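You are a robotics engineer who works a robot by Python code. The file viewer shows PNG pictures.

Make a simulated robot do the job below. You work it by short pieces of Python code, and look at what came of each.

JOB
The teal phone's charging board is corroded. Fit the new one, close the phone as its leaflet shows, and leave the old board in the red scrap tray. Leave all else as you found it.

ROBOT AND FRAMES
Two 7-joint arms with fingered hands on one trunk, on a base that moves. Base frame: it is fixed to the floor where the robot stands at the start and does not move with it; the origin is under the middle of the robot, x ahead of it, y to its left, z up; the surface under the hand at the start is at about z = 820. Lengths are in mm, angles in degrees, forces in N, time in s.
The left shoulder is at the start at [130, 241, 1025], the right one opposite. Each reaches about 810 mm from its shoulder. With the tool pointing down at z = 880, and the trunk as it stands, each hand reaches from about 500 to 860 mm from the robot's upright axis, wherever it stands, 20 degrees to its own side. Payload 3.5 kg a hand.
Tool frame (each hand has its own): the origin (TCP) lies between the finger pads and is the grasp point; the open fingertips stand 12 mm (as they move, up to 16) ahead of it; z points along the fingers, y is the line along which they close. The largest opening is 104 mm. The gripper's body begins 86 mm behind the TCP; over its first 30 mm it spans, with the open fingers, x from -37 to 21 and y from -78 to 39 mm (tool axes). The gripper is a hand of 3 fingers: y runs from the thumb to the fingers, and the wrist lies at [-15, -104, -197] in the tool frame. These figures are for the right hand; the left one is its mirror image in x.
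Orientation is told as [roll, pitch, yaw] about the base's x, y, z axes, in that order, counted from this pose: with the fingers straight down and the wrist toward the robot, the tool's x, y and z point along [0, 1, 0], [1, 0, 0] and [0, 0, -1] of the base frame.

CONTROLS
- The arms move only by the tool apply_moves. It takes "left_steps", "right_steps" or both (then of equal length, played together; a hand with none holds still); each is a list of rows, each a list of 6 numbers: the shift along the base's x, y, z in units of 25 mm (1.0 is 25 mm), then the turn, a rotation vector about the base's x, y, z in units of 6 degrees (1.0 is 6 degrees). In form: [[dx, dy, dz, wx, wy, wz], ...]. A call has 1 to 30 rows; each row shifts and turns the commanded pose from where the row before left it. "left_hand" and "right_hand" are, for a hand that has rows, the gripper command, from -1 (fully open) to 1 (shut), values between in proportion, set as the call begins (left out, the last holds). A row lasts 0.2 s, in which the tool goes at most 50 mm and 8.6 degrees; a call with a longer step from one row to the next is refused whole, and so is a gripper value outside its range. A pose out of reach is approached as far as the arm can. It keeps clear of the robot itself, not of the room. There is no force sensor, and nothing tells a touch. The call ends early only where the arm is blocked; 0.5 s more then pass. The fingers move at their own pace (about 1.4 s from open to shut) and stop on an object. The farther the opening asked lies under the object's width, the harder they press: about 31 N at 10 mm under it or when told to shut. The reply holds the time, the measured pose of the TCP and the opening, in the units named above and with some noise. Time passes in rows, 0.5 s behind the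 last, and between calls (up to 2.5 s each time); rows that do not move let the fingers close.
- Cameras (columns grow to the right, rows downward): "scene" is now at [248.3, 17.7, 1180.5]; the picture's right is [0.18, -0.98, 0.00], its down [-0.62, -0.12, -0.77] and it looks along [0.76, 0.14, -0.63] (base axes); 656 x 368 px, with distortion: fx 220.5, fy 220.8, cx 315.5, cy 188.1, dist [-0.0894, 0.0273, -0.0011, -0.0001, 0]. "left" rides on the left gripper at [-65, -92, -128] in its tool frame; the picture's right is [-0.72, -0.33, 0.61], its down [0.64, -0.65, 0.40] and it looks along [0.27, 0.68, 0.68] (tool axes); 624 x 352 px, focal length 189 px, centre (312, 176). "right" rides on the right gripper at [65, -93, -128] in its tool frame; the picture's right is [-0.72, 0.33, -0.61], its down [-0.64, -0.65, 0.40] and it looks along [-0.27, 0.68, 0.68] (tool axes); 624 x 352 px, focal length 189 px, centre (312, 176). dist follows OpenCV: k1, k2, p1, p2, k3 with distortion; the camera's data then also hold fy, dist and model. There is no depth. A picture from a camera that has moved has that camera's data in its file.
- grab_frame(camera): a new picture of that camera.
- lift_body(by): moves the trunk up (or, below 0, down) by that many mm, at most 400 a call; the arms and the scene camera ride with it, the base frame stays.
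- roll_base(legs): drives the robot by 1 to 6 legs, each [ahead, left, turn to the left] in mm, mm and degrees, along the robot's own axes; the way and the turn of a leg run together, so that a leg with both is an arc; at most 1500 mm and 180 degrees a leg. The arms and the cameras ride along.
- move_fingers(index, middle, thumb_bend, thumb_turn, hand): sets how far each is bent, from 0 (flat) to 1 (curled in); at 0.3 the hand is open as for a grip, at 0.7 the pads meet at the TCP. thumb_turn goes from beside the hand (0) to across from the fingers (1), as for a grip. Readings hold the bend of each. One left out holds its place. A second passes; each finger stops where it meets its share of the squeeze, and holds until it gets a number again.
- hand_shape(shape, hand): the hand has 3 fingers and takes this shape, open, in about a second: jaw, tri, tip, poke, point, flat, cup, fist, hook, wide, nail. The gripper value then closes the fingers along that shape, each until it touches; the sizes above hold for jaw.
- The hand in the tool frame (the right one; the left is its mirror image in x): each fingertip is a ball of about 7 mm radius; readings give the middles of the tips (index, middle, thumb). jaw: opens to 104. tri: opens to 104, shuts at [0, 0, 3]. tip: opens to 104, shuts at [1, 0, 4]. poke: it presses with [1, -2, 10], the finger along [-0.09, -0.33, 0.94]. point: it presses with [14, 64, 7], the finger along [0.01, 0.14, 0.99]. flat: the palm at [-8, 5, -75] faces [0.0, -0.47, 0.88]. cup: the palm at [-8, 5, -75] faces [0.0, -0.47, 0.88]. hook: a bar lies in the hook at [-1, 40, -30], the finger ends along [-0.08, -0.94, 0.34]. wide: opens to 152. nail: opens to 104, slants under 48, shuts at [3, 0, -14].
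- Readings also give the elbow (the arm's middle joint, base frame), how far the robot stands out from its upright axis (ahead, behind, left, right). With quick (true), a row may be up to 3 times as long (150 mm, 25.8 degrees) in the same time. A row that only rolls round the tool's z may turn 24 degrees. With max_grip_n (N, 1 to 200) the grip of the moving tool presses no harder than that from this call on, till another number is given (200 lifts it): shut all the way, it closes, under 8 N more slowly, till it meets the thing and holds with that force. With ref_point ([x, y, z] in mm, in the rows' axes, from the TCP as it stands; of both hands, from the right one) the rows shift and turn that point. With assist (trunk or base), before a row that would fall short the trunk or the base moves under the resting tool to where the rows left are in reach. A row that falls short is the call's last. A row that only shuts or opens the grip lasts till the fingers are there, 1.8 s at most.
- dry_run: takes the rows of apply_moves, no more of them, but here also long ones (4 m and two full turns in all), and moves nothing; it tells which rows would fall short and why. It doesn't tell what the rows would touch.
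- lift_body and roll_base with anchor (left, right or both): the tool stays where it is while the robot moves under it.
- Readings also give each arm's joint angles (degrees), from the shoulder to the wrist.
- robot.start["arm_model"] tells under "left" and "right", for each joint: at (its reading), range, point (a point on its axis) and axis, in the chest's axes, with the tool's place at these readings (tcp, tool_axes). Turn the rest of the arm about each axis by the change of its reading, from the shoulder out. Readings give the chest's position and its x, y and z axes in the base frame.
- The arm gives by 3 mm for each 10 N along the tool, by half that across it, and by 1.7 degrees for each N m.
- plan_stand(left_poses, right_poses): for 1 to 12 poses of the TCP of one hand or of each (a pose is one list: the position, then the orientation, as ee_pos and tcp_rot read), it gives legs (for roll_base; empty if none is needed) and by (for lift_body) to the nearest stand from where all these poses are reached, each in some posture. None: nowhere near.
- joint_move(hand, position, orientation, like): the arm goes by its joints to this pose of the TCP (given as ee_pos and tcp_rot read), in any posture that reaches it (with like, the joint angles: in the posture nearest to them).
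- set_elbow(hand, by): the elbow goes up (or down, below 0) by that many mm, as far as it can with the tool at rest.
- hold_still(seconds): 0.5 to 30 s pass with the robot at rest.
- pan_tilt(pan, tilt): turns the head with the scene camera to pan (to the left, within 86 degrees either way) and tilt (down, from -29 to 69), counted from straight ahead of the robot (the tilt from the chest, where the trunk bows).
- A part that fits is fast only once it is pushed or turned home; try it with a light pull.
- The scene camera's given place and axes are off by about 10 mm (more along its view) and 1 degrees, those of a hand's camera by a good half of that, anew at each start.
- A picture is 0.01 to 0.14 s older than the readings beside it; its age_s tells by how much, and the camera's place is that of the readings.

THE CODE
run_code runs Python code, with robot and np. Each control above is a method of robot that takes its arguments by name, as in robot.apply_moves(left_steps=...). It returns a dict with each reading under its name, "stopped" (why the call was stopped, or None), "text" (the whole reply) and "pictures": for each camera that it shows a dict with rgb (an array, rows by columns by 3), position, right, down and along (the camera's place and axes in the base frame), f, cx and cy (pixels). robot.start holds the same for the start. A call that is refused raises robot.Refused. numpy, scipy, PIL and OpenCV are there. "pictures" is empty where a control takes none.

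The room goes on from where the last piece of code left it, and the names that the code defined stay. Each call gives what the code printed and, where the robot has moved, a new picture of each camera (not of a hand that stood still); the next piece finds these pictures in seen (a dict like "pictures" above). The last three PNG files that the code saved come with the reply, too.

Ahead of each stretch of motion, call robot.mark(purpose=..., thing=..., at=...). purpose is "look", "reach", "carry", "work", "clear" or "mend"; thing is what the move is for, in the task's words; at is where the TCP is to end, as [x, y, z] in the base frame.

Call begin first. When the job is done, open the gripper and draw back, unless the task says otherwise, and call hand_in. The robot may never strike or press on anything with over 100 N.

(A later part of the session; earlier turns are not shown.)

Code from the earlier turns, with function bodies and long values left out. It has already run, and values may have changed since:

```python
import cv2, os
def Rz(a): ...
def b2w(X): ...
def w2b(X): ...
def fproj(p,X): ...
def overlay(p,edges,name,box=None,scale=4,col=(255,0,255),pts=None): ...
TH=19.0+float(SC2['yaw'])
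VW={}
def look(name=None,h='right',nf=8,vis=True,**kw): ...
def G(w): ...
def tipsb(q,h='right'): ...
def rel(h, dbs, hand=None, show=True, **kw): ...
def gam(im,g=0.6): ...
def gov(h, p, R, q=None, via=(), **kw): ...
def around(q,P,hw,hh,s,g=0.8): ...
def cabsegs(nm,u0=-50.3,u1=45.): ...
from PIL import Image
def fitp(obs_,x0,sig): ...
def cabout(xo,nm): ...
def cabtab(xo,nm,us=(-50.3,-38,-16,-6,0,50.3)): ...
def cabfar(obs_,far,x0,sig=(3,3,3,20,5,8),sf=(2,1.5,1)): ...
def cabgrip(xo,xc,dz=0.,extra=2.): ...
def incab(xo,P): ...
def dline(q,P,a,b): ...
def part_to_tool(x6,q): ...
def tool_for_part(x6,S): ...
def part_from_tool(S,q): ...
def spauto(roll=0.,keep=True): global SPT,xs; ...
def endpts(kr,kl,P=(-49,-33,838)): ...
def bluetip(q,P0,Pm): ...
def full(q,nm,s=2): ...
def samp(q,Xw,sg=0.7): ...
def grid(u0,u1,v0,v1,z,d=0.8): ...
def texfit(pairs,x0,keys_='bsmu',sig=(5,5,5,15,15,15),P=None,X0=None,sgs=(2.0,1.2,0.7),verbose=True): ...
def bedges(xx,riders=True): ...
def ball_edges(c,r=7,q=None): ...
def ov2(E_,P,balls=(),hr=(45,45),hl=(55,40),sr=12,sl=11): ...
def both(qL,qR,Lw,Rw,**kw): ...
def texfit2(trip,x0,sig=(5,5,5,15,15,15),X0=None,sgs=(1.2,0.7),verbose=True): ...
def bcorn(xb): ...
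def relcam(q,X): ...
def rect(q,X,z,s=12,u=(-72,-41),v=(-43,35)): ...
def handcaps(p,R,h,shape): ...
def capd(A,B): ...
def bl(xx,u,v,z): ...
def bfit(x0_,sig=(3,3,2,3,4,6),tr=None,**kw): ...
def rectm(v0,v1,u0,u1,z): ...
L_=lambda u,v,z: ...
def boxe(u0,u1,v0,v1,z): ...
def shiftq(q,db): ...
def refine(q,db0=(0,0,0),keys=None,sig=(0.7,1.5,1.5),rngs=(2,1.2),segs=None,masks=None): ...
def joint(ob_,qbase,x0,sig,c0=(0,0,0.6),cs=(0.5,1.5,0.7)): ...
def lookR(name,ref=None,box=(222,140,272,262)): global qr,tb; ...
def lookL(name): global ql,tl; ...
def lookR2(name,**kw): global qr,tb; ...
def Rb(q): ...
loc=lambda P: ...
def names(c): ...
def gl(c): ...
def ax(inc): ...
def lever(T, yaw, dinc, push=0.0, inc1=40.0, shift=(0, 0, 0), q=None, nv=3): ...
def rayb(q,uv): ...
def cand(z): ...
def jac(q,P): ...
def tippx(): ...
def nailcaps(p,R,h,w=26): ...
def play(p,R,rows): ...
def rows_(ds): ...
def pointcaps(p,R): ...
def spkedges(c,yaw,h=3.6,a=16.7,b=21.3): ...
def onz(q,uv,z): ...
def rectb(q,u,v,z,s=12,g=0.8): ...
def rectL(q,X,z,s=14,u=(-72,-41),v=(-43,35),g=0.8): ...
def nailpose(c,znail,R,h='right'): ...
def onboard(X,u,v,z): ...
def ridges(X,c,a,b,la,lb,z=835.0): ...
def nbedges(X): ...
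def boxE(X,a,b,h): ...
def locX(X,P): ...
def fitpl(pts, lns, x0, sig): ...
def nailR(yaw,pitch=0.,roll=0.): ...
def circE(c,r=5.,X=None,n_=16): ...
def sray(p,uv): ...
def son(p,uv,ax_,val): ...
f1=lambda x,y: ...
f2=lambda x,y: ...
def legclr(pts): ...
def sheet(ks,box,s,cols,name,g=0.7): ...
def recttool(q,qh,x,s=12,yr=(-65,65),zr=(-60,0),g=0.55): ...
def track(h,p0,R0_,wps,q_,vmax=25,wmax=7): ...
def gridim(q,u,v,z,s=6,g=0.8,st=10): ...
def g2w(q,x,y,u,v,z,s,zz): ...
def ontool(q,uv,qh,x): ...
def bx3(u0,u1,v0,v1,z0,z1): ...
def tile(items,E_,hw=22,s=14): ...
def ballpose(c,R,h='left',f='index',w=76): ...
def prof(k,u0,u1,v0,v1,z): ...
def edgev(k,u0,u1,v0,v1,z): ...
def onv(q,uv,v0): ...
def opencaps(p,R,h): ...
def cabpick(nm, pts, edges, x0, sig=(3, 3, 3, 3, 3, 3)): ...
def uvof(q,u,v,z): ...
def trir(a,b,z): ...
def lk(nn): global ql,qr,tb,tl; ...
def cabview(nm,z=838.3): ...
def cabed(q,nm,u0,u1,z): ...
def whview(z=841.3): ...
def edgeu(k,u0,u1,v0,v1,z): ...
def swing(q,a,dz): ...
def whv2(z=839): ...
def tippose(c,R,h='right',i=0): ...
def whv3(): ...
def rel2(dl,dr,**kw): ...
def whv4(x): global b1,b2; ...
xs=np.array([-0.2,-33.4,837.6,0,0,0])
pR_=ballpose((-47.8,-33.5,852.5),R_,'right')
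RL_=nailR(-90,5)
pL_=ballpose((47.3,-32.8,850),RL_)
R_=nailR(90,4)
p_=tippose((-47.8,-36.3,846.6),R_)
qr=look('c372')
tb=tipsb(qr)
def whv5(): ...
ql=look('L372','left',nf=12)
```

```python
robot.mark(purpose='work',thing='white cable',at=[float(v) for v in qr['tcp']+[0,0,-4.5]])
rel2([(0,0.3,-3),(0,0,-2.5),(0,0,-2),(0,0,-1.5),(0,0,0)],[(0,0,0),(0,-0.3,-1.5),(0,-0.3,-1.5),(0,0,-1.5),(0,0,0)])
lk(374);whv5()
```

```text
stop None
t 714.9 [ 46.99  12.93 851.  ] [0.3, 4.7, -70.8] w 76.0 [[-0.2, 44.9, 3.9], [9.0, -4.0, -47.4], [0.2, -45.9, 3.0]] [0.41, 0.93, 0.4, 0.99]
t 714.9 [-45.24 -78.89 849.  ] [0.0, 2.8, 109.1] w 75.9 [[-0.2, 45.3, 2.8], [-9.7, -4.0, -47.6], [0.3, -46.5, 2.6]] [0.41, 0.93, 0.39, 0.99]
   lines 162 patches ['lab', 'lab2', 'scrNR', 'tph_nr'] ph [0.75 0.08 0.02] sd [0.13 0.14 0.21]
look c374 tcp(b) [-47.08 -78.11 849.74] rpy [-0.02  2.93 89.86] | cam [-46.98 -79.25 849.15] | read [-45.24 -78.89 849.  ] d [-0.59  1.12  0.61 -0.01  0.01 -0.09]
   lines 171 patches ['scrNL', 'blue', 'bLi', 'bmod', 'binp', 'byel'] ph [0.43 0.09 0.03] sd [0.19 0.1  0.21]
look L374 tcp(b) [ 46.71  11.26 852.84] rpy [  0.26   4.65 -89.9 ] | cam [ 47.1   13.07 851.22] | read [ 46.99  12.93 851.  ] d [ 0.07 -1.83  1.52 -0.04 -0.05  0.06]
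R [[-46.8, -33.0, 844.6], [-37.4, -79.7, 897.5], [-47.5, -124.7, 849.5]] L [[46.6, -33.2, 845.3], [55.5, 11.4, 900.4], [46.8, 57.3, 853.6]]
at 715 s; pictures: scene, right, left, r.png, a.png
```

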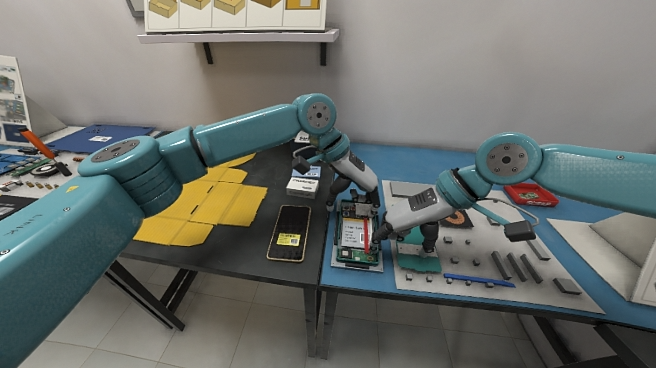

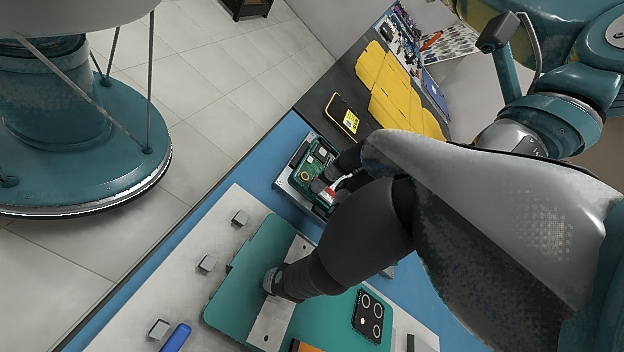

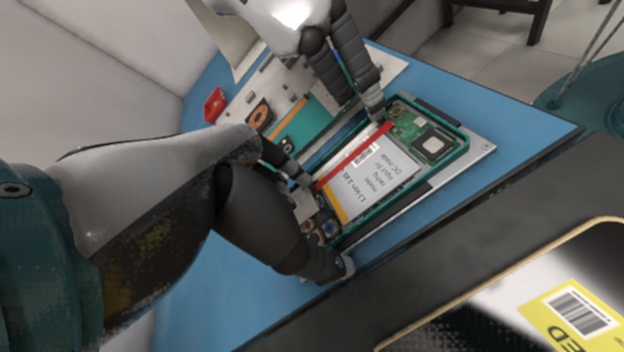

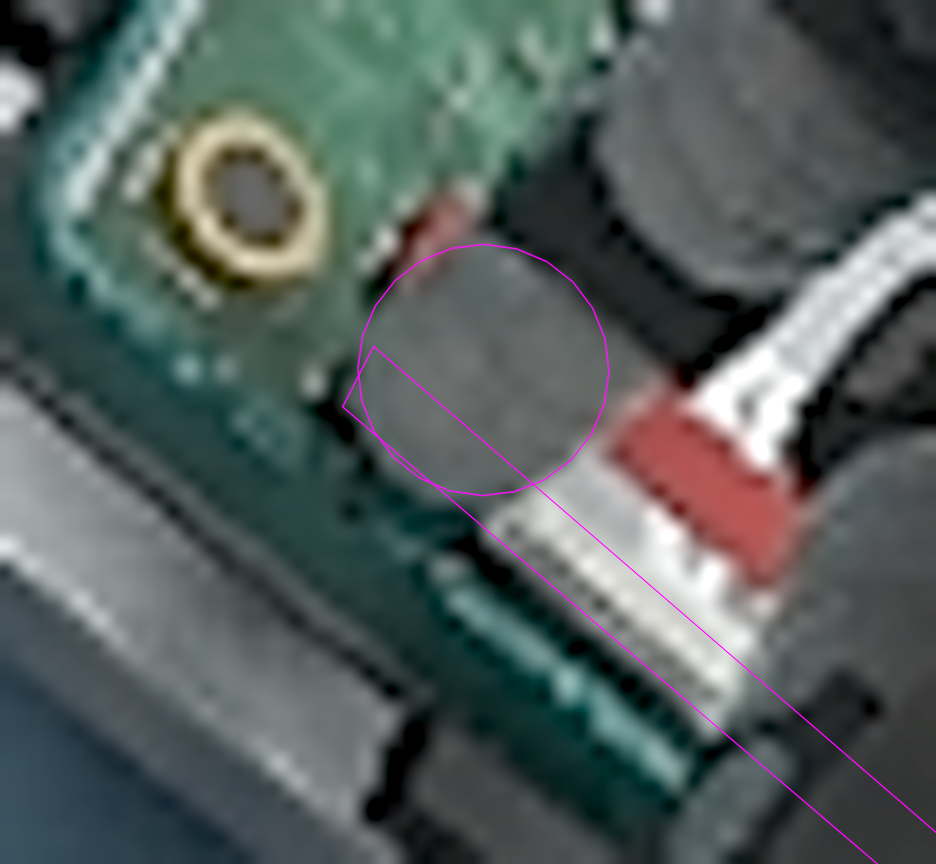

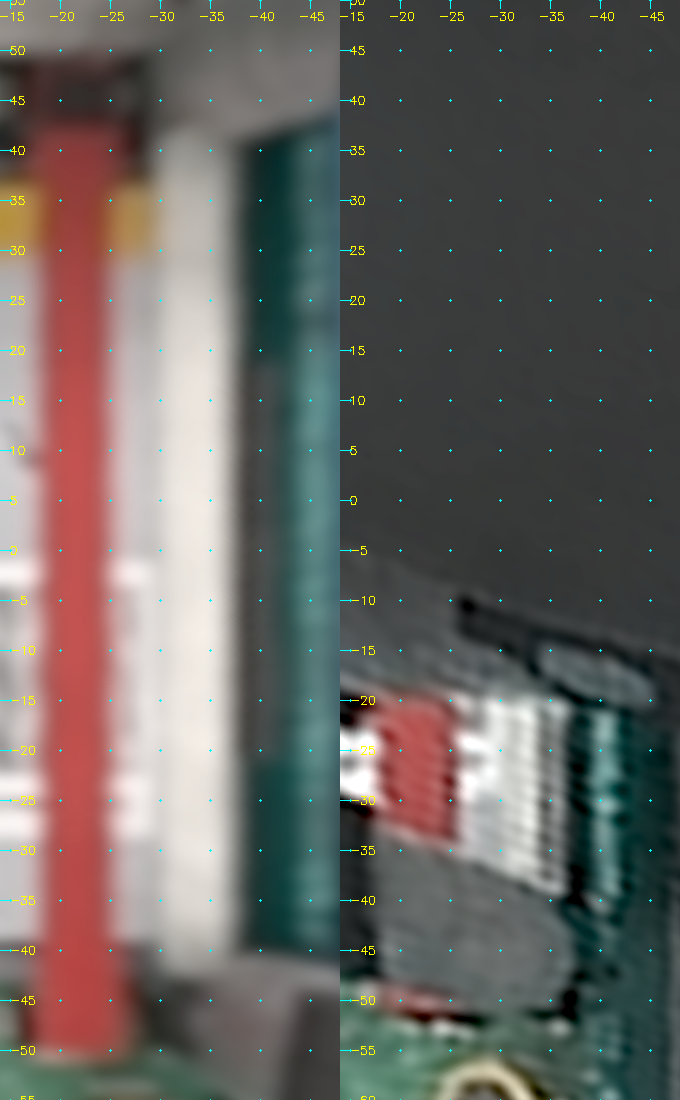

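```python
def wprof(q,u0,u1,z=837.6,v0=-42,v1=-12):
    im=rectb(q,(u0,u1),(v0,v1),z,10,1.0).astype(float).mean(0);vv=np.arange(v1,v0,-0.1)[:len(im)];return vv,im
import matplotlib;matplotlib.use('Agg');import matplotlib.pyplot as plt
fig,axs=plt.subplots(2,3,figsize=(15,8))
for j,(q,u0,u1,t) in enumerate([(ql,-38,-30,'L near'),(ql,15,26,'L far'),(qr,-33,-29,'R near')]):
    vv,im=wprof(q,u0,u1);axs[0,j].plot(vv,im.mean(1));axs[0,j].set_title(t);axs[0,j].grid();axs[1,j].plot(vv,np.clip(im[:,0]-im[:,2],-20,25));axs[1,j].plot(vv,(im[:,0]-im[:,1])/4);axs[1,j].grid()
fig.savefig('a.png');plt.close(fig)
```

```text
Traceback (most recent call last):
  File "code660", line 3, in <module>
    import matplotlib;matplotlib.use('Agg');import matplotlib.pyplot as plt
    ^^^^^^^^^^^^^^^^^
ModuleNotFoundError: No module named 'matplotlib'
at 715 s; pictures: none, as the robot has not moved
```

```python
def pplot(items,name='a.png'):
    W_,H_=500,300;rows=[]
    for t,vv,ys in items:
        im=np.full((H_,W_,3),255,np.uint8)
        X=lambda v:int((vv[0]-v)/(vv[0]-vv[-1])*(W_-1))
        for v in range(int(np.ceil(vv[-1])),int(vv[0])+1):
            cv2.line(im,(X(v),0),(X(v),H_),(150,150,150) if v%5==0 else (230,230,230),1)
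            if v%5==0: cv2.putText(im,str(v),(X(v)-12,H_-4),0,0.4,(0,0,0),1)
        for y,c in zip(ys,[(0,0,0),(255,0,0),(0,0,255)]):
            y=(y-y.min())/(np.ptp(y)+1e-9);cv2.polylines(im,[np.array([[X(v),int(H_-20-a*(H_-40))] for v,a in zip(vv,y)])],False,c,1,cv2.LINE_AA)
        cv2.putText(im,t,(5,14),0,0.5,(0,0,0),1);rows.append(im)
    while len(rows)%3: rows.append(np.full((H_,W_,3),255,np.uint8))
    Image.fromarray(np.vstack([np.hstack(rows[i:i+3]) for i in range(0,len(rows),3)])).save(name)
def wpl(pairs):
    it=[]
    for kL,kR in pairs:
        for k,u0,u1 in [(kL,-38,-30),(kL,15,26),(kR,-33,-29)]:
            vv,im=wprof(VW[k],u0,u1);it.append((f'{k} {u0}',vv,[im.mean(1),np.clip(im[:,0]-im[:,2],-10,20),im[:,0]-im[:,1]]))
    pplot(it)
wpl([('L371','c371'),('L373','c373'),('L374','c374')])
```

```text
at 715 s; pictures: a.png
```

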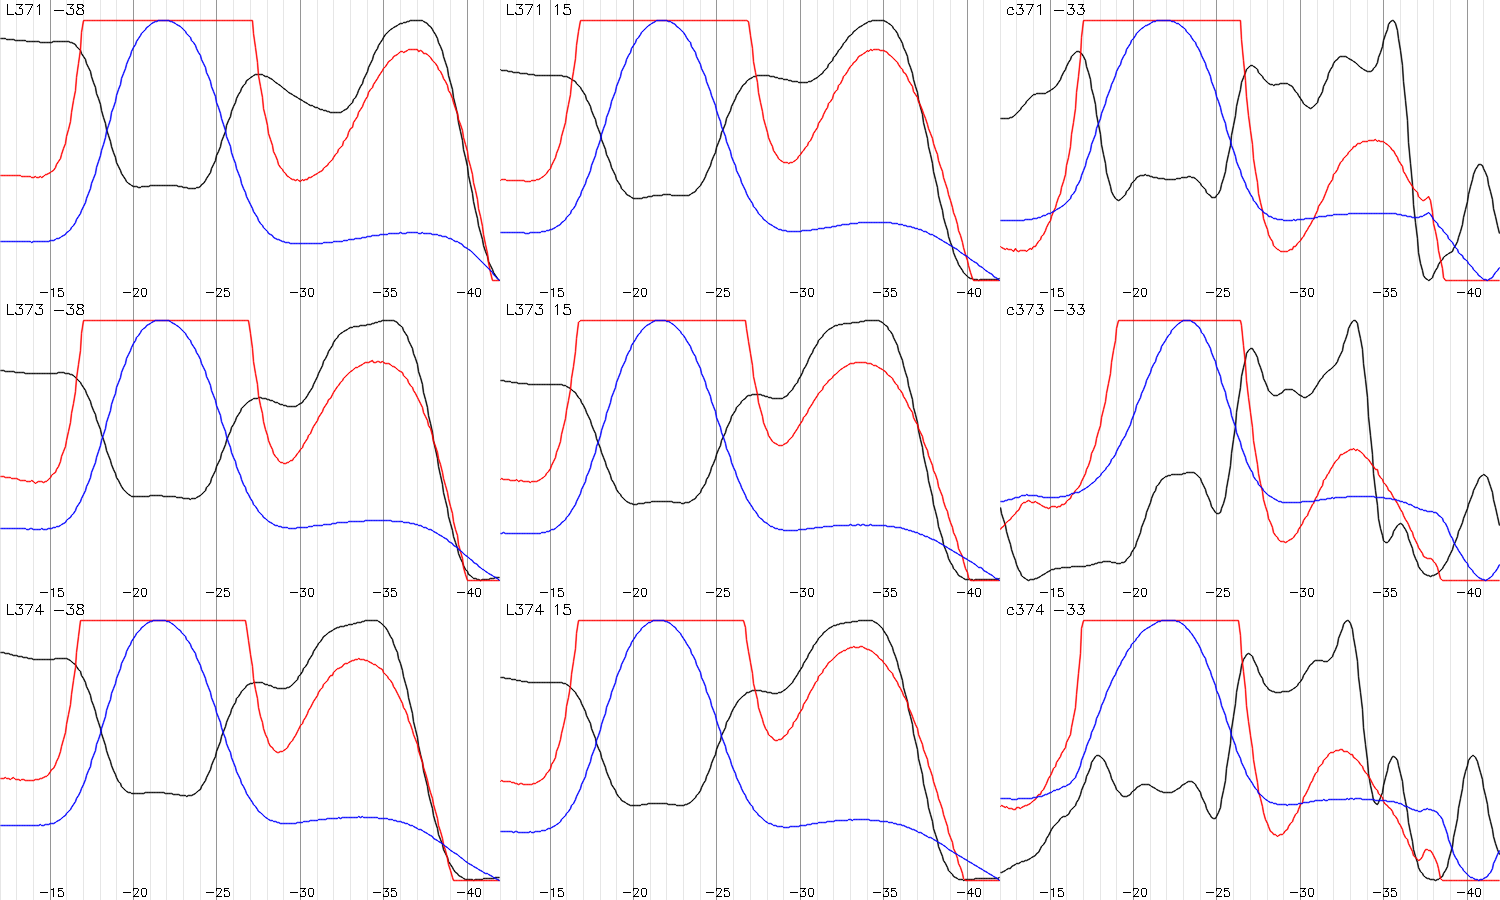

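```python
rel2([(0,0,0),(0,0,-0.5),(0,0,0)],[(0,-1.2,-0.3),(0,-1.2,-0.5),(0,0,0)])
lk(375);whv5();wpl([('L374','c374'),('L375','c375')])
```

```text
stop None
t 716.0 [ 45.88  14.59 850.1 ] [0.3, 4.6, -70.5] w 78.4 [[0.6, 45.4, 3.3], [9.0, -4.0, -47.4], [0.2, -45.9, 3.0]] [0.4, 0.93, 0.4, 0.99]
t 716.0 [-45.88 -81.32 848.  ] [0.1, 3.0, 109.2] w 79.8 [[-0.4, 48.7, 3.9], [-9.7, -4.0, -47.6], [0.3, -46.5, 2.6]] [0.38, 0.93, 0.39, 0.99]
   lines 162 patches ['lab', 'lab2', 'scrNR', 'tph_nr'] ph [0.75 0.08 0.02] sd [0.13 0.14 0.21]
look c375 tcp(b) [-47.43 -80.34 848.81] rpy [-0.02  3.05 89.93] | cam [-45.83 -81.44 848.08] | read [-45.88 -81.32 848.  ] d [-2.05  0.63  0.77 -0.03 -0.03 -0.08]
   lines 170 patches ['scrNL', 'blue', 'bLi', 'bmod', 'binp', 'byel'] ph [ 0.33 -0.01  0.04] sd [0.19 0.1  0.21]
look L375 tcp(b) [ 46.96  12.23 852.52] rpy [  0.3    4.58 -89.87] | cam [ 47.19  14.63 852.61] | read [ 45.88  14.59 850.1 ] d [ 0.41 -2.45 -0.16 -0.01 -0.03  0.09]
R [[-47.0, -31.9, 842.3], [-37.7, -81.8, 896.6], [-47.8, -126.9, 848.7]] L [[47.7, -32.8, 845.6], [55.7, 12.4, 900.1], [47.1, 58.2, 853.2]]
at 716 s; pictures: scene, right, r.png, a.png
```

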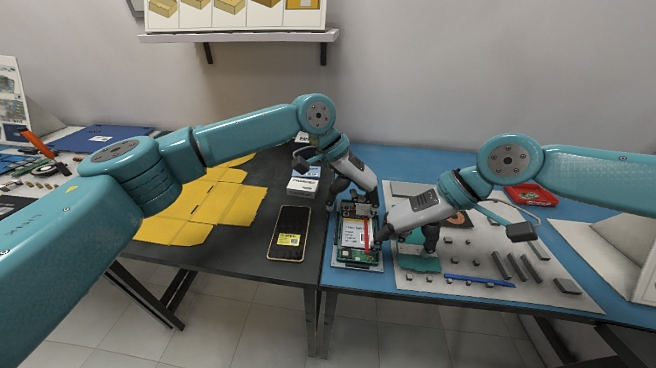

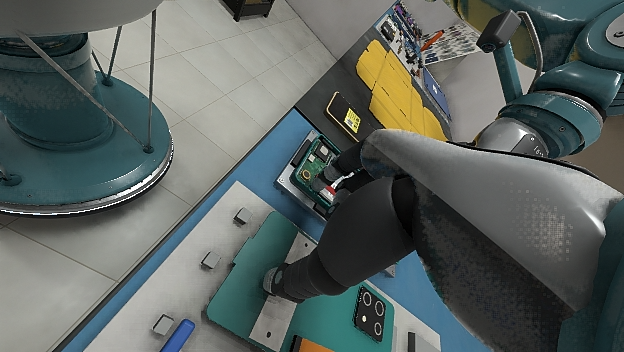

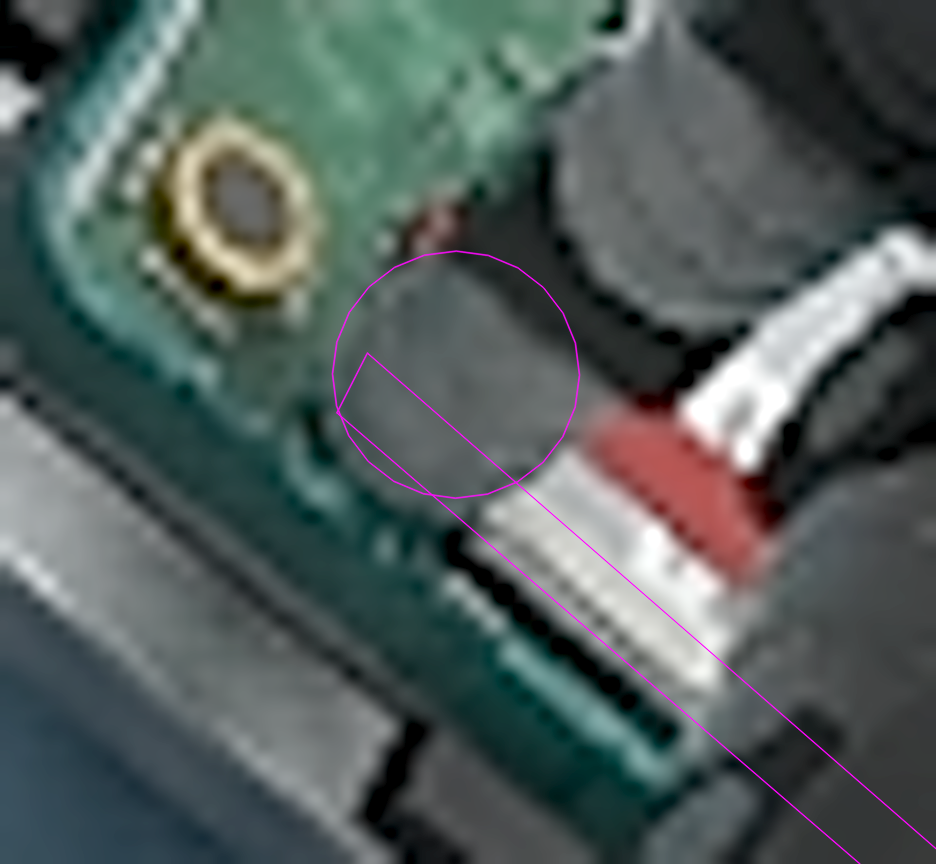

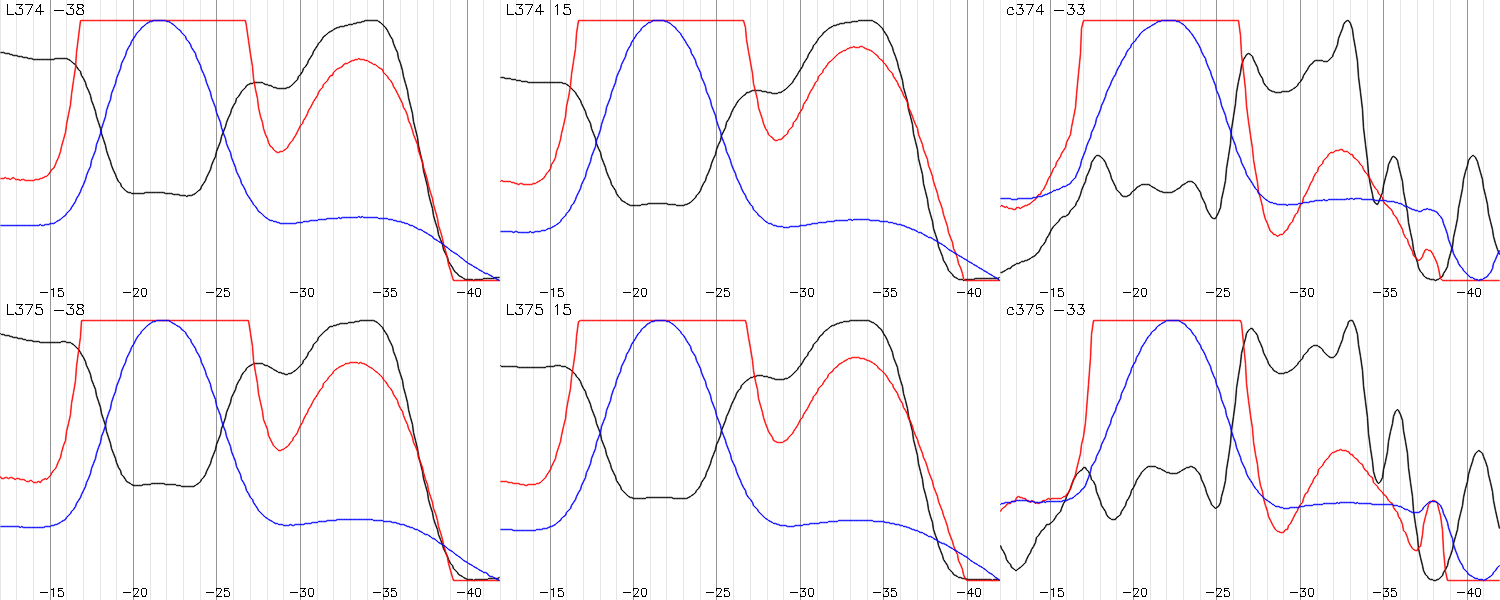

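```python
c0=w2b(qr['position']);print(c0,w2b(ql['position']))
L=[]
for k,q in VW.items():
    try:
        c=w2b(q['position']);t=q['state']['time_s']
    except Exception as e: continue
    uv=fproj(q,b2w(np.array([[-25,-33,837.6]])))[0]
    if t<420 and c[1]<-80 and np.linalg.norm(c-[-25,-33,837.6])<260 and 20<uv[0]<600 and 20<uv[1]<330: L.append((t,k,c.round(0).tolist()))
print(len(L));print(L[:70])
```

```text
[-106.58 -154.48  978.62] [-14.79  91.11 983.6 ]
96
[(14.3, 'R6b', [-60.0, -83.0, 1011.0]), (15.6, 'c1', [-47.0, -87.0, 980.0]), (15.6, 'c1b', [-47.0, -87.0, 981.0]), (17.1, 'c2', [-47.0, -85.0, 972.0]), (17.1, 'c2b', [-47.0, -85.0, 972.0]), (18.9, 'c3', [-45.0, -83.0, 976.0]), (19.5, 'c3b', [-47.0, -84.0, 978.0]), (23.4, 'c4', [-109.0, -87.0, 978.0]), (24.3, 'c5', [-112.0, -86.0, 971.0]), (24.9, 'c6', [-110.0, -86.0, 970.0]), (26.7, 'c7', [-110.0, -86.0, 970.0]), (29.2, 'c8', [-111.0, -85.0, 978.0]), (31.1, 'c9', [-110.0, -86.0, 967.0]), (32.1, 'c10', [-111.0, -86.0, 971.0]), (37.9, 'c11', [-111.0, -85.0, 969.0]), (39.2, 'c12', [-111.0, -87.0, 971.0]), (41.8, 'c13', [-110.0, -86.0, 973.0]), (43.5, 'c14', [-110.0, -87.0, 970.0]), (44.5, 'c15', [-111.0, -86.0, 970.0]), (45.8, 'c16', [-112.0, -87.0, 976.0]), (48.1, 'c17', [-110.0, -85.0, 968.0]), (49.9, 'c18', [-111.0, -86.0, 967.0]), (51.3, 'c19', [-102.0, -85.0, 979.0]), (52.2, 'c20', [-103.0, -86.0, 979.0]), (53.7, 'c21', [-109.0, -85.0, 971.0]), (55.1, 'c22', [-110.0, -85.0, 971.0]), (56.6, 'c23', [-110.0, -85.0, 968.0]), (59.9, 'c24', [-28.0, -88.0, 982.0]), (61.2, 'c25', [-36.0, -87.0, 972.0]), (63.0, 'c26', [-36.0, -87.0, 972.0]), (64.3, 'c27', [-36.0, -88.0, 978.0]), (66.0, 'c28', [-10.0, -88.0, 978.0]), (67.1, 'c29', [-10.0, -96.0, 969.0]), (70.1, 'c30', [42.0, -86.0, 971.0]), (72.9, 'c31', [41.0, -86.0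, 982.0]), (78.1, 'c35', [43.0, -89.0, 968.0]), (80.7, 'c36', [42.0, -90.0, 975.0]), (82.6, 'c37', [57.0, -91.0, 987.0]), (86.8, 'c40', [57.0, -91.0, 987.0]), (88.9, 'c41', [57.0, -91.0, 987.0]), (90.9, 'c42', [57.0, -91.0, 986.0]), (93.8, 'c43', [56.0, -94.0, 1027.0]), (102.4, 'c46', [-87.0, -109.0, 1017.0]), (238.1, 'c121', [-134.0, -92.0, 998.0]), (240.4, 'c122', [-134.0, -92.0, 998.0]), (242.8, 'c123', [-134.0, -92.0, 998.0]), (243.8, 'c124', [-134.0, -92.0, 998.0]), (276.5, 'c142', [-57.0, -108.0, 974.0]), (277.1, 'c143', [-57.0, -108.0, 974.0]), (278.2, 'c144', [-56.0, -108.0, 974.0]), (279.3, 'c145', [-56.0, -108.0, 974.0]), (280.2, 'c146', [-56.0, -108.0, 974.0]), (281.7, 'c147', [-56.0, -108.0, 974.0]), (284.0, 'c148', [-58.0, -108.0, 959.0]), (286.3, 'c149', [-60.0, -94.0, 966.0]), (287.6, 'c150', [-63.0, -91.0, 960.0]), (288.2, 'c151', [-62.0, -91.0, 960.0]), (291.1, 'c152', [-63.0, -92.0, 959.0]), (292.2, 'c153', [-63.0, -92.0, 959.0]), (293.6, 'c154', [-66.0, -93.0, 976.0]), (296.8, 'c155', [-84.0, -99.0, 971.0]), (298.7, 'c156', [-58.0, -107.0, 992.0]), (300.7, 'c157', [-56.0, -108.0, 984.0]), (302.5, 'c158', [-51.0, -113.0, 974.0]), (303.8, 'c159', [-51.0, -114.0, 974.0]), (304.9, 'c160', [-53.0, -113.0, 981.0]), (308.0, 'c161', [-53.0, -110.0, 983.0]), (309.9, 'c162', [-34.0, -137.0, 964.0]), (315.0, 'c163', [-35.0, -138.0, 964.0]), (318.2, 'c164', [-49.0, -119.0, 972.0])]
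at 716 s; pictures: none, as the robot has not moved
```

```python
ks=['c1','c4','c24','c30','c46','c121','c142','c156','c162','c164','c371','c375']
ims=[]
for k in ks:
    im=np.ascontiguousarray(gridim(VW[k],(-58,10),(-46,0),837.6,s=5,g=0.8,st=10));cv2.putText(im,k,(100,330),0,0.6,(255,0,255),2);ims.append(im)
Image.fromarray(np.vstack([np.hstack(ims[:6]),np.hstack(ims[6:])])).save('a.png')
print([(k,VW[k]['state']['time_s']) for k in VW if k.startswith('c') and 'state' in VW[k] and 318<VW[k]['state']['time_s']<420][::3])
```

```text
[('c164', 318.2), ('c167', 324.2), ('c170', 330.7), ('c173', 335.5), ('c176', 339.0), ('c179', 343.0), ('c182', 347.8), ('c185', 353.3), ('c188', 358.3), ('c191', 363.5), ('c194', 369.1), ('c197', 372.3), ('c200', 382.0), ('c203', 388.3), ('c206', 396.3), ('c209', 402.1), ('c212', 407.3), ('c215', 414.6), ('c218', 418.2)]
at 716 s; pictures: a.png
```

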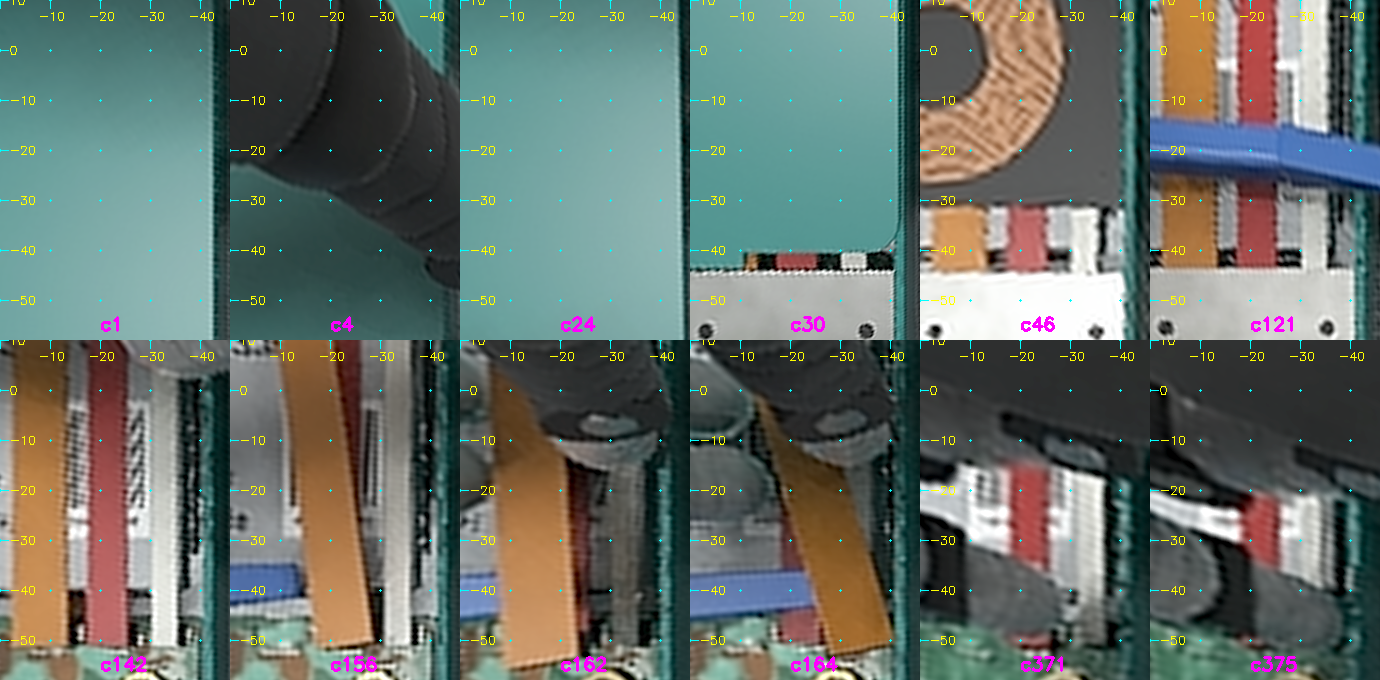

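```python
robot.mark(purpose='mend',thing='white cable',at=[float(v) for v in qr['tcp']+[0,0,8]])
rel('right',[(0,0.6,5),(0,0,5),(0,-0.5,3)])
lk(376);whv5();Image.open('a.png').save('l.png');wpl([('L375','c375'),('L376','c376')])
```

```text
t 717.0 stop None [-46.21 -82.58 856.3 ] [0.2, 3.8, 109.4] w 79.7 [[0.6, 44.2, 5.9], [-9.7, -4.0, -47.6], [0.3, -46.5, 2.6]]
   lines 162 patches ['lab', 'lab2', 'scrNR', 'tph_nr'] ph [0.75 0.08 0.02] sd [0.15 0.16 0.23]
look c376 tcp(b) [-47.66 -81.07 857.54] rpy [ 0.22  3.83 89.94] | cam [-46.81 -81.56 857.63] | read [-46.21 -82.58 856.3 ] d [-1.11  0.26 -0.08 -0.02 -0.03 -0.06]
   lines 175 patches ['scrNL', 'blue', 'bLi', 'bmod', 'binp', 'byel'] ph [ 0.3  -0.37  0.07] sd [0.18 0.1  0.22]
look L376 tcp(b) [ 47.01  12.05 851.48] rpy [  0.29   4.81 -89.91] | cam [ 48.59  13.31 850.11] | read [ 46.68  13.25 848.8 ] d [-1.15 -1.75  1.35 -0.02 -0.01  0.06]
R [[-48.2, -37.4, 848.7], [-37.8, -81.9, 905.3], [-48.0, -127.6, 858.1]] L [[47.7, -32.9, 844.4], [55.8, 12.1, 899.1], [47.2, 58.0, 852.3]]
at 717 s; pictures: scene, right, r.png, l.png, a.png
```

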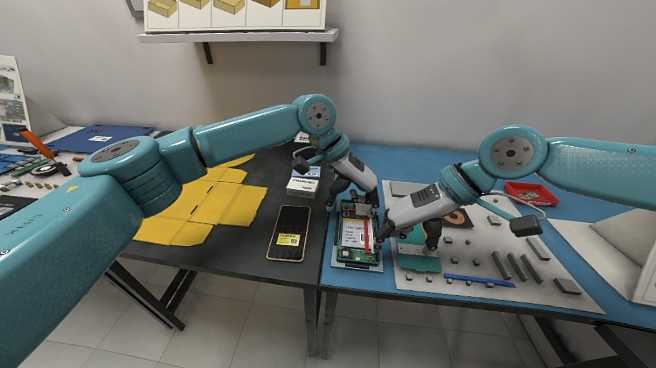

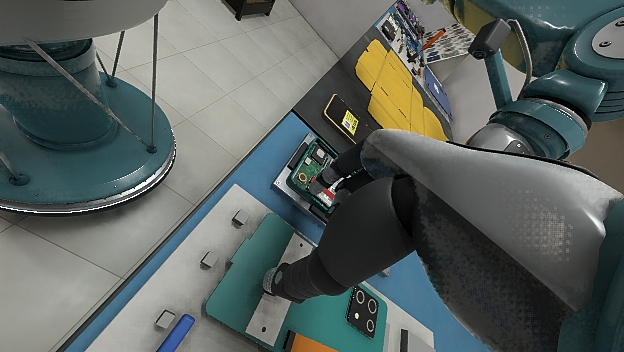

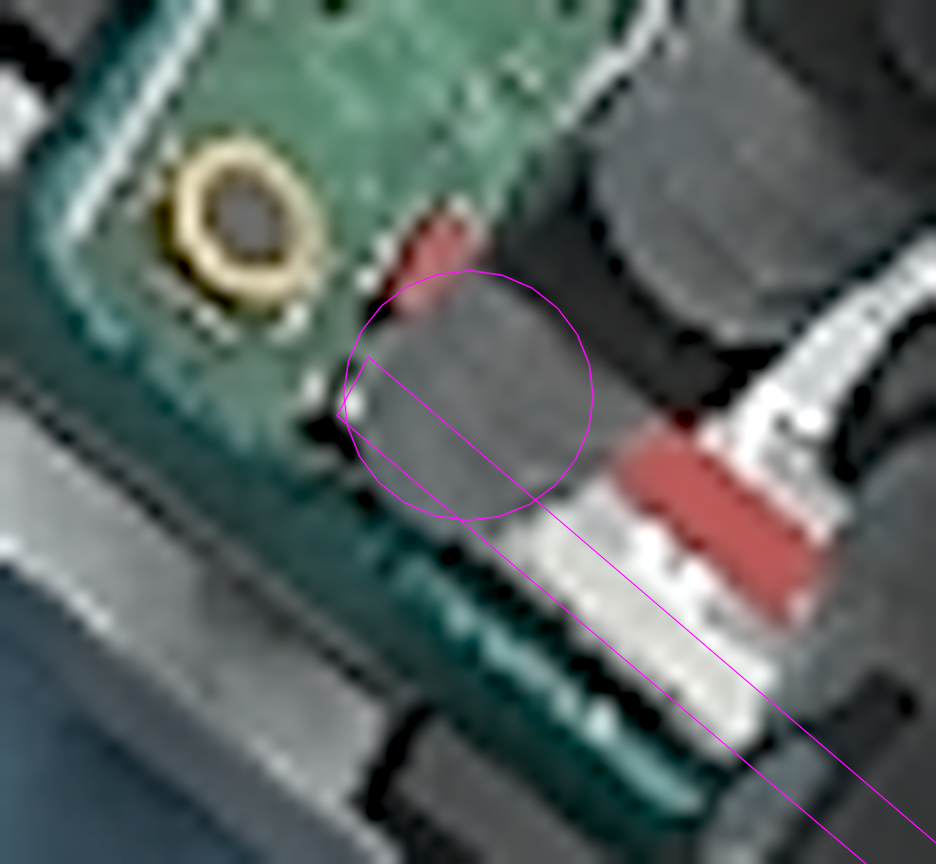

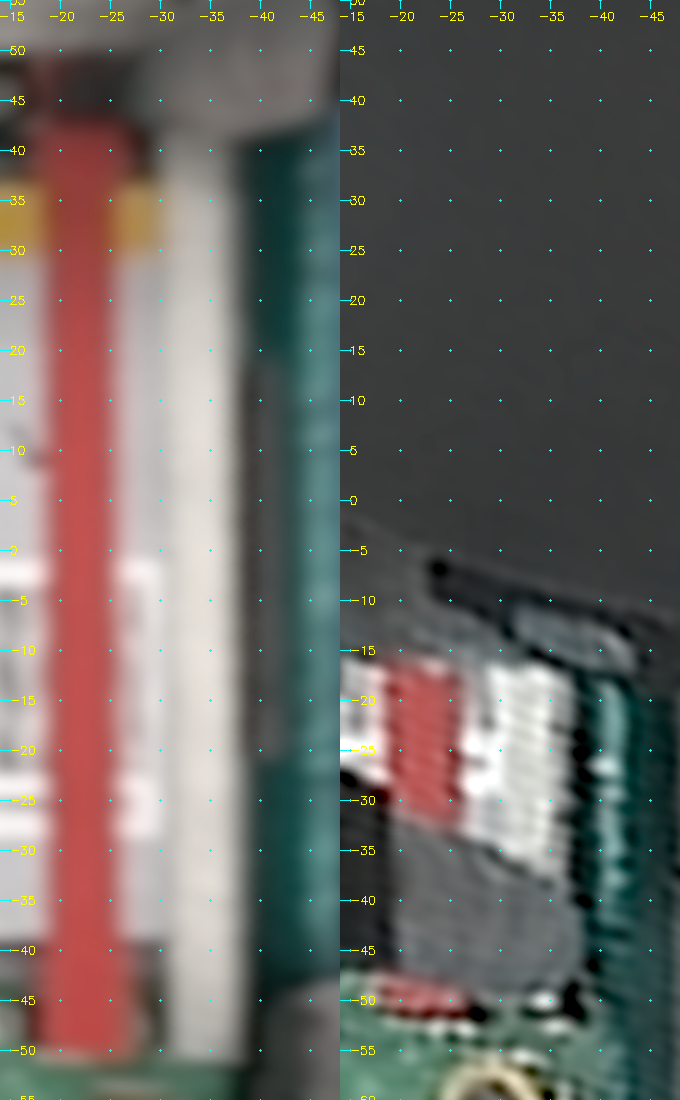

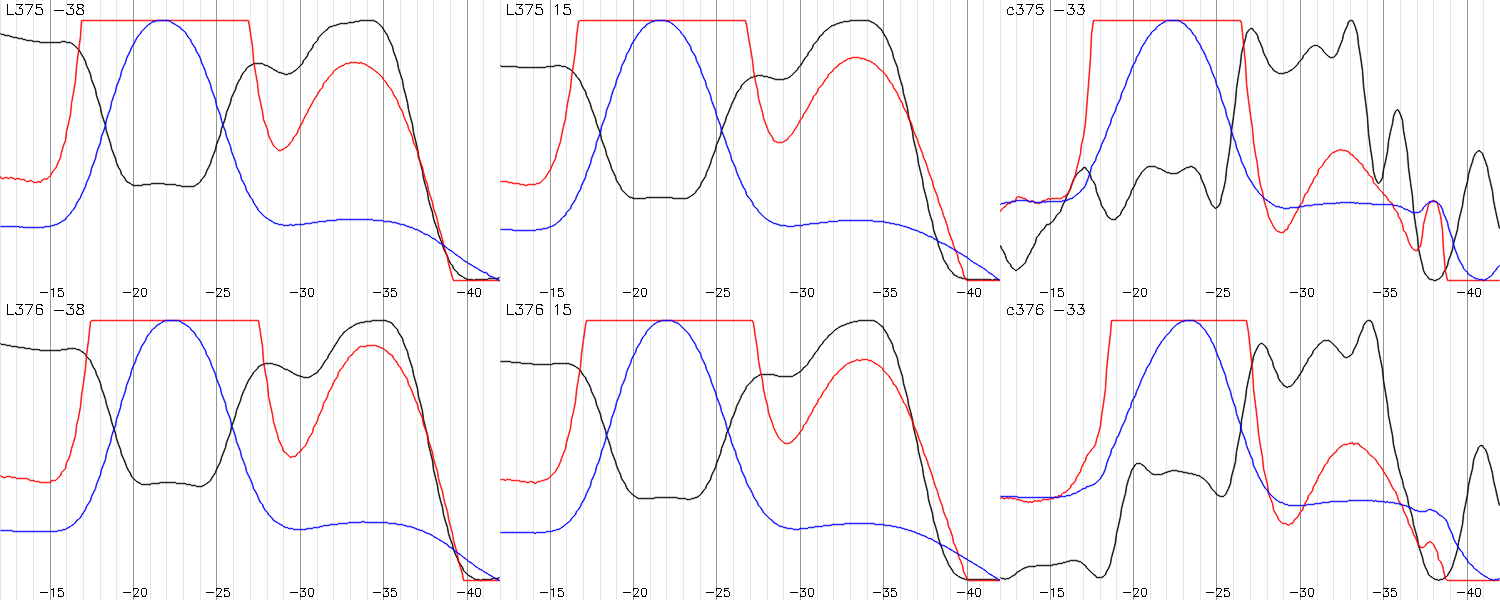

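```python
robot.mark(purpose='work',thing='white cable',at=[float(v) for v in qr['tcp']+Rz(TH)@np.array([0.3,2,-9.])])
rel('right',[(0.3,2.4,-2.0),(0,0,-2.5),(0,0,-2.0),(0,0,0)])
lk(377);whv5();Image.open('a.png').save('l.png');wpl([('L376','c376'),('L377','c377')])
```

```text
t 718.2 stop None [-45.18 -79.02 849.8 ] [0.1, 3.7, 109.4] w 76.1 [[0.0, 45.0, 4.1], [-9.7, -4.0, -47.6], [0.3, -46.5, 2.6]]
   lines 160 patches ['lab', 'lab2', 'scrNR', 'tph_nr'] ph [0.75 0.08 0.02] sd [0.14 0.14 0.23]
look c377 tcp(b) [-47.2  -78.01 851.24] rpy [ 0.13  3.83 89.96] | cam [-47.51 -77.52 850.5 ] | read [-45.18 -79.02 849.8 ] d [ 0.46 -0.38  0.73  0.02  0.02 -0.04]
   lines 173 patches ['scrNL', 'blue', 'bLi', 'bmod', 'binp', 'byel'] ph [ 0.2  -0.27  0.04] sd [0.18 0.09 0.21]
look L377 tcp(b) [ 46.79  11.76 851.21] rpy [  0.3    4.83 -89.93] | cam [ 48.42  12.95 849.97] | read [ 46.58  12.97 848.6 ] d [-1.24 -1.72  1.2  -0.02 -0.02  0.06]
R [[-47.2, -33.4, 844.1], [-37.4, -78.8, 899.0], [-47.5, -124.6, 851.8]] L [[47.4, -33.3, 843.6], [55.5, 11.8, 898.8], [47.0, 57.7, 852.1]]
at 718 s; pictures: scene, right, r.png, l.png, a.png
```

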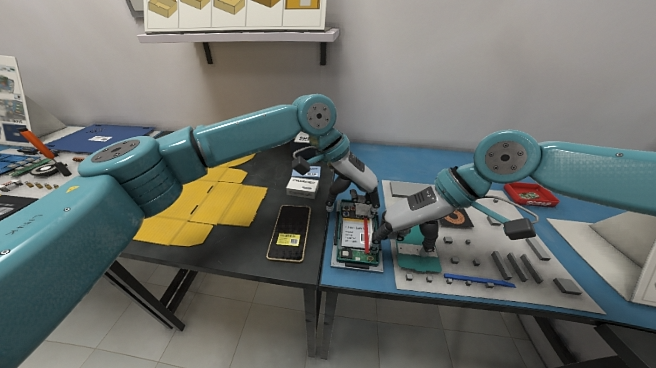

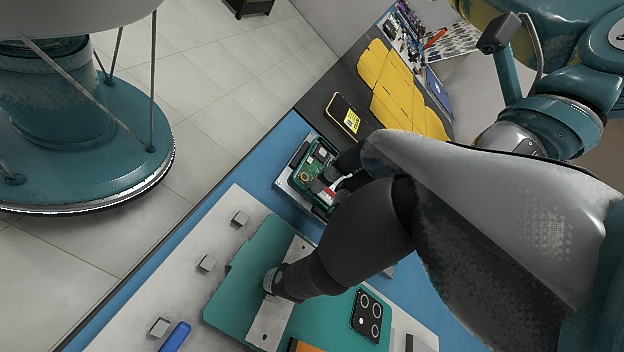

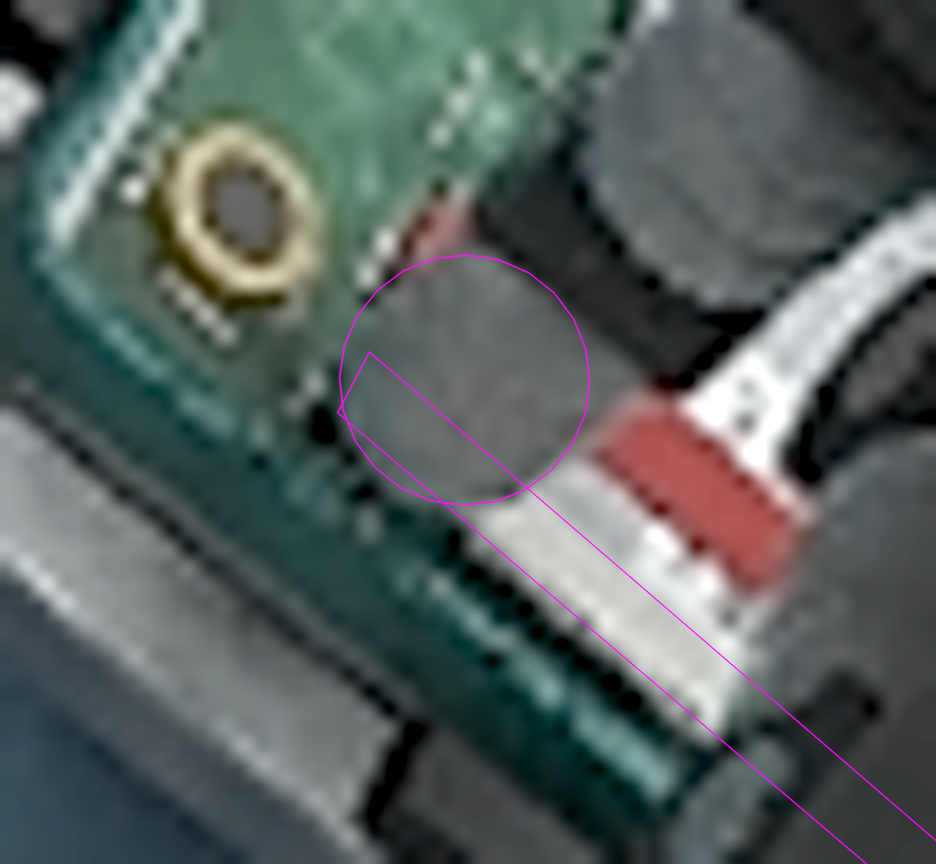

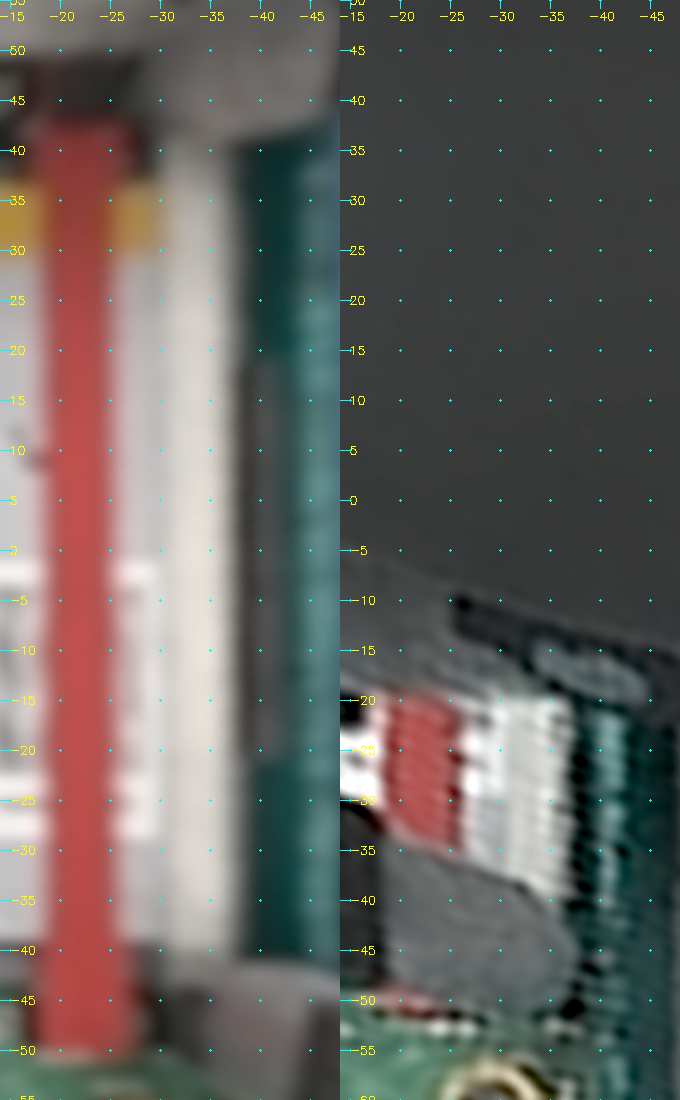

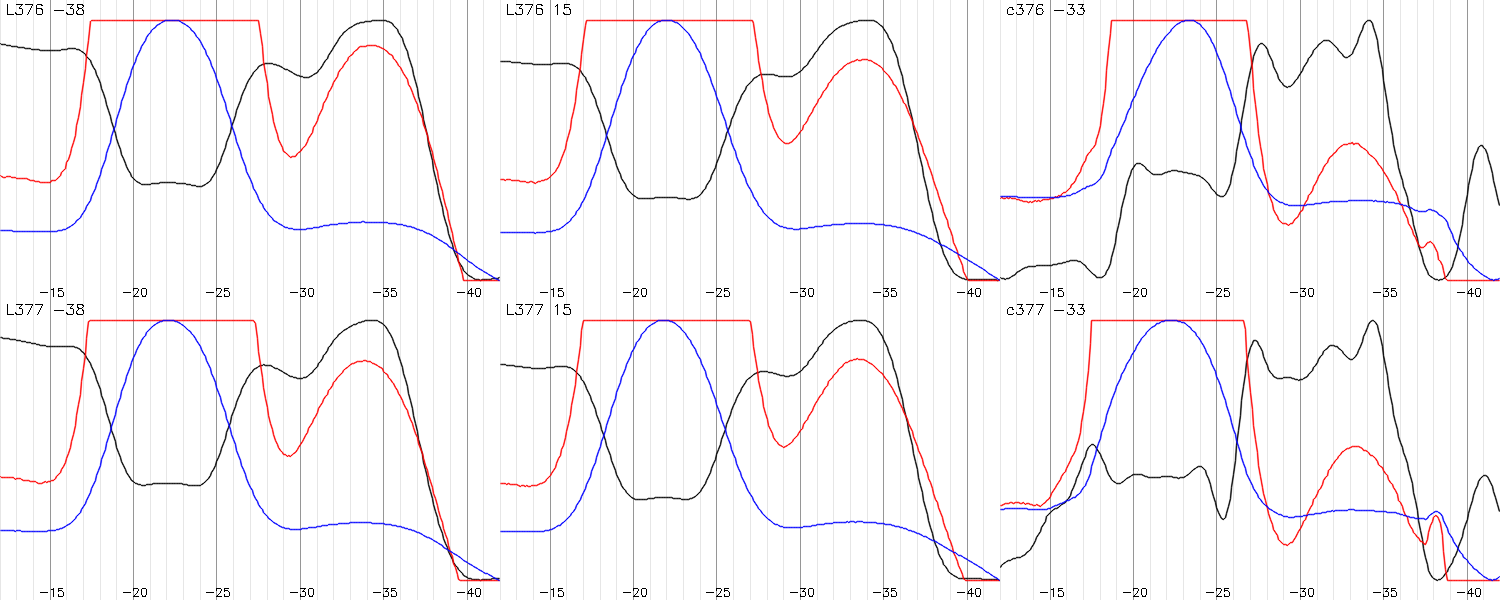

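```python
rel('right',[(0,-0.5,-2.0),(0,-0.5,-2.0),(0,0,-1.0),(0,0,0)])
lk(378);whv5();Image.open('a.png').save('l.png');wpl([('L377','c377'),('L378','c378')])
vv,im=wprof(VW['c142'],-33,-29);vv2,im2=wprof(qr,-33,-29)
def edges_(vv,im):
    g=np.gradient(im.mean(1));out=[]
    for a,b,s in [(-24,-28,1),(-33,-37.5,-1)]:
        m=(vv<a)&(vv>b);out.append(round(float(vv[m][np.argmax(s*g[m])]),2))
    return out
for k in ['c121','c142','c143','c146','c377','c378']: print(k,edges_(*wprof(VW[k],-34,-30)),edges_(*wprof(VW[k],-30,-24)))
```

```text
t 719.5 stop None [-45.73 -79.68 847.1 ] [0.0, 3.3, 109.2] w 79.6 [[-0.4, 45.6, 3.6], [-9.7, -4.0, -47.6], [0.3, -46.5, 2.6]]
   lines 163 patches ['lab', 'lab2', 'scrNR', 'tph_nr'] ph [0.75 0.08 0.02] sd [0.14 0.14 0.22]
look c378 tcp(b) [-47.33 -78.67 848.57] rpy [ 0.08  3.33 90.02] | cam [-46.9  -78.59 849.11] | read [-45.73 -79.68 847.1 ] d [-0.38 -0.22 -0.53  0.01  0.02 -0.03]
   lines 174 patches ['scrNL', 'blue', 'bLi', 'bmod', 'binp', 'byel'] ph [ 0.24 -0.25  0.05] sd [0.19 0.1  0.22]
look L378 tcp(b) [ 46.92  11.55 851.44] rpy [  0.33   4.74 -89.86] | cam [ 48.53  12.82 850.17] | read [ 46.74  12.81 848.8 ] d [-1.17 -1.8   1.25 -0.01 -0.01  0.05]
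R [[-46.9, -33.4, 842.3], [-37.6, -79.9, 896.3], [-47.6, -125.2, 848.7]] L [[47.6, -33.5, 843.9], [55.6, 11.6, 899.1], [47.0, 57.5, 852.2]]
c121 [-25.3, -35.6] [-25.5, -35.1]
c142 [-25.7, -36.1] [-25.6, -35.2]
c143 [-25.6, -35.2] [-25.5, -35.3]
c146 [-26.4, -36.1] [-26.4, -36.7]
c377 [-26.3, -37.2] [-26.4, -36.5]
c378 [-26.5, -36.1] [-26.2, -37.3]
at 719 s; pictures: scene, right, r.png, l.png, a.png
```

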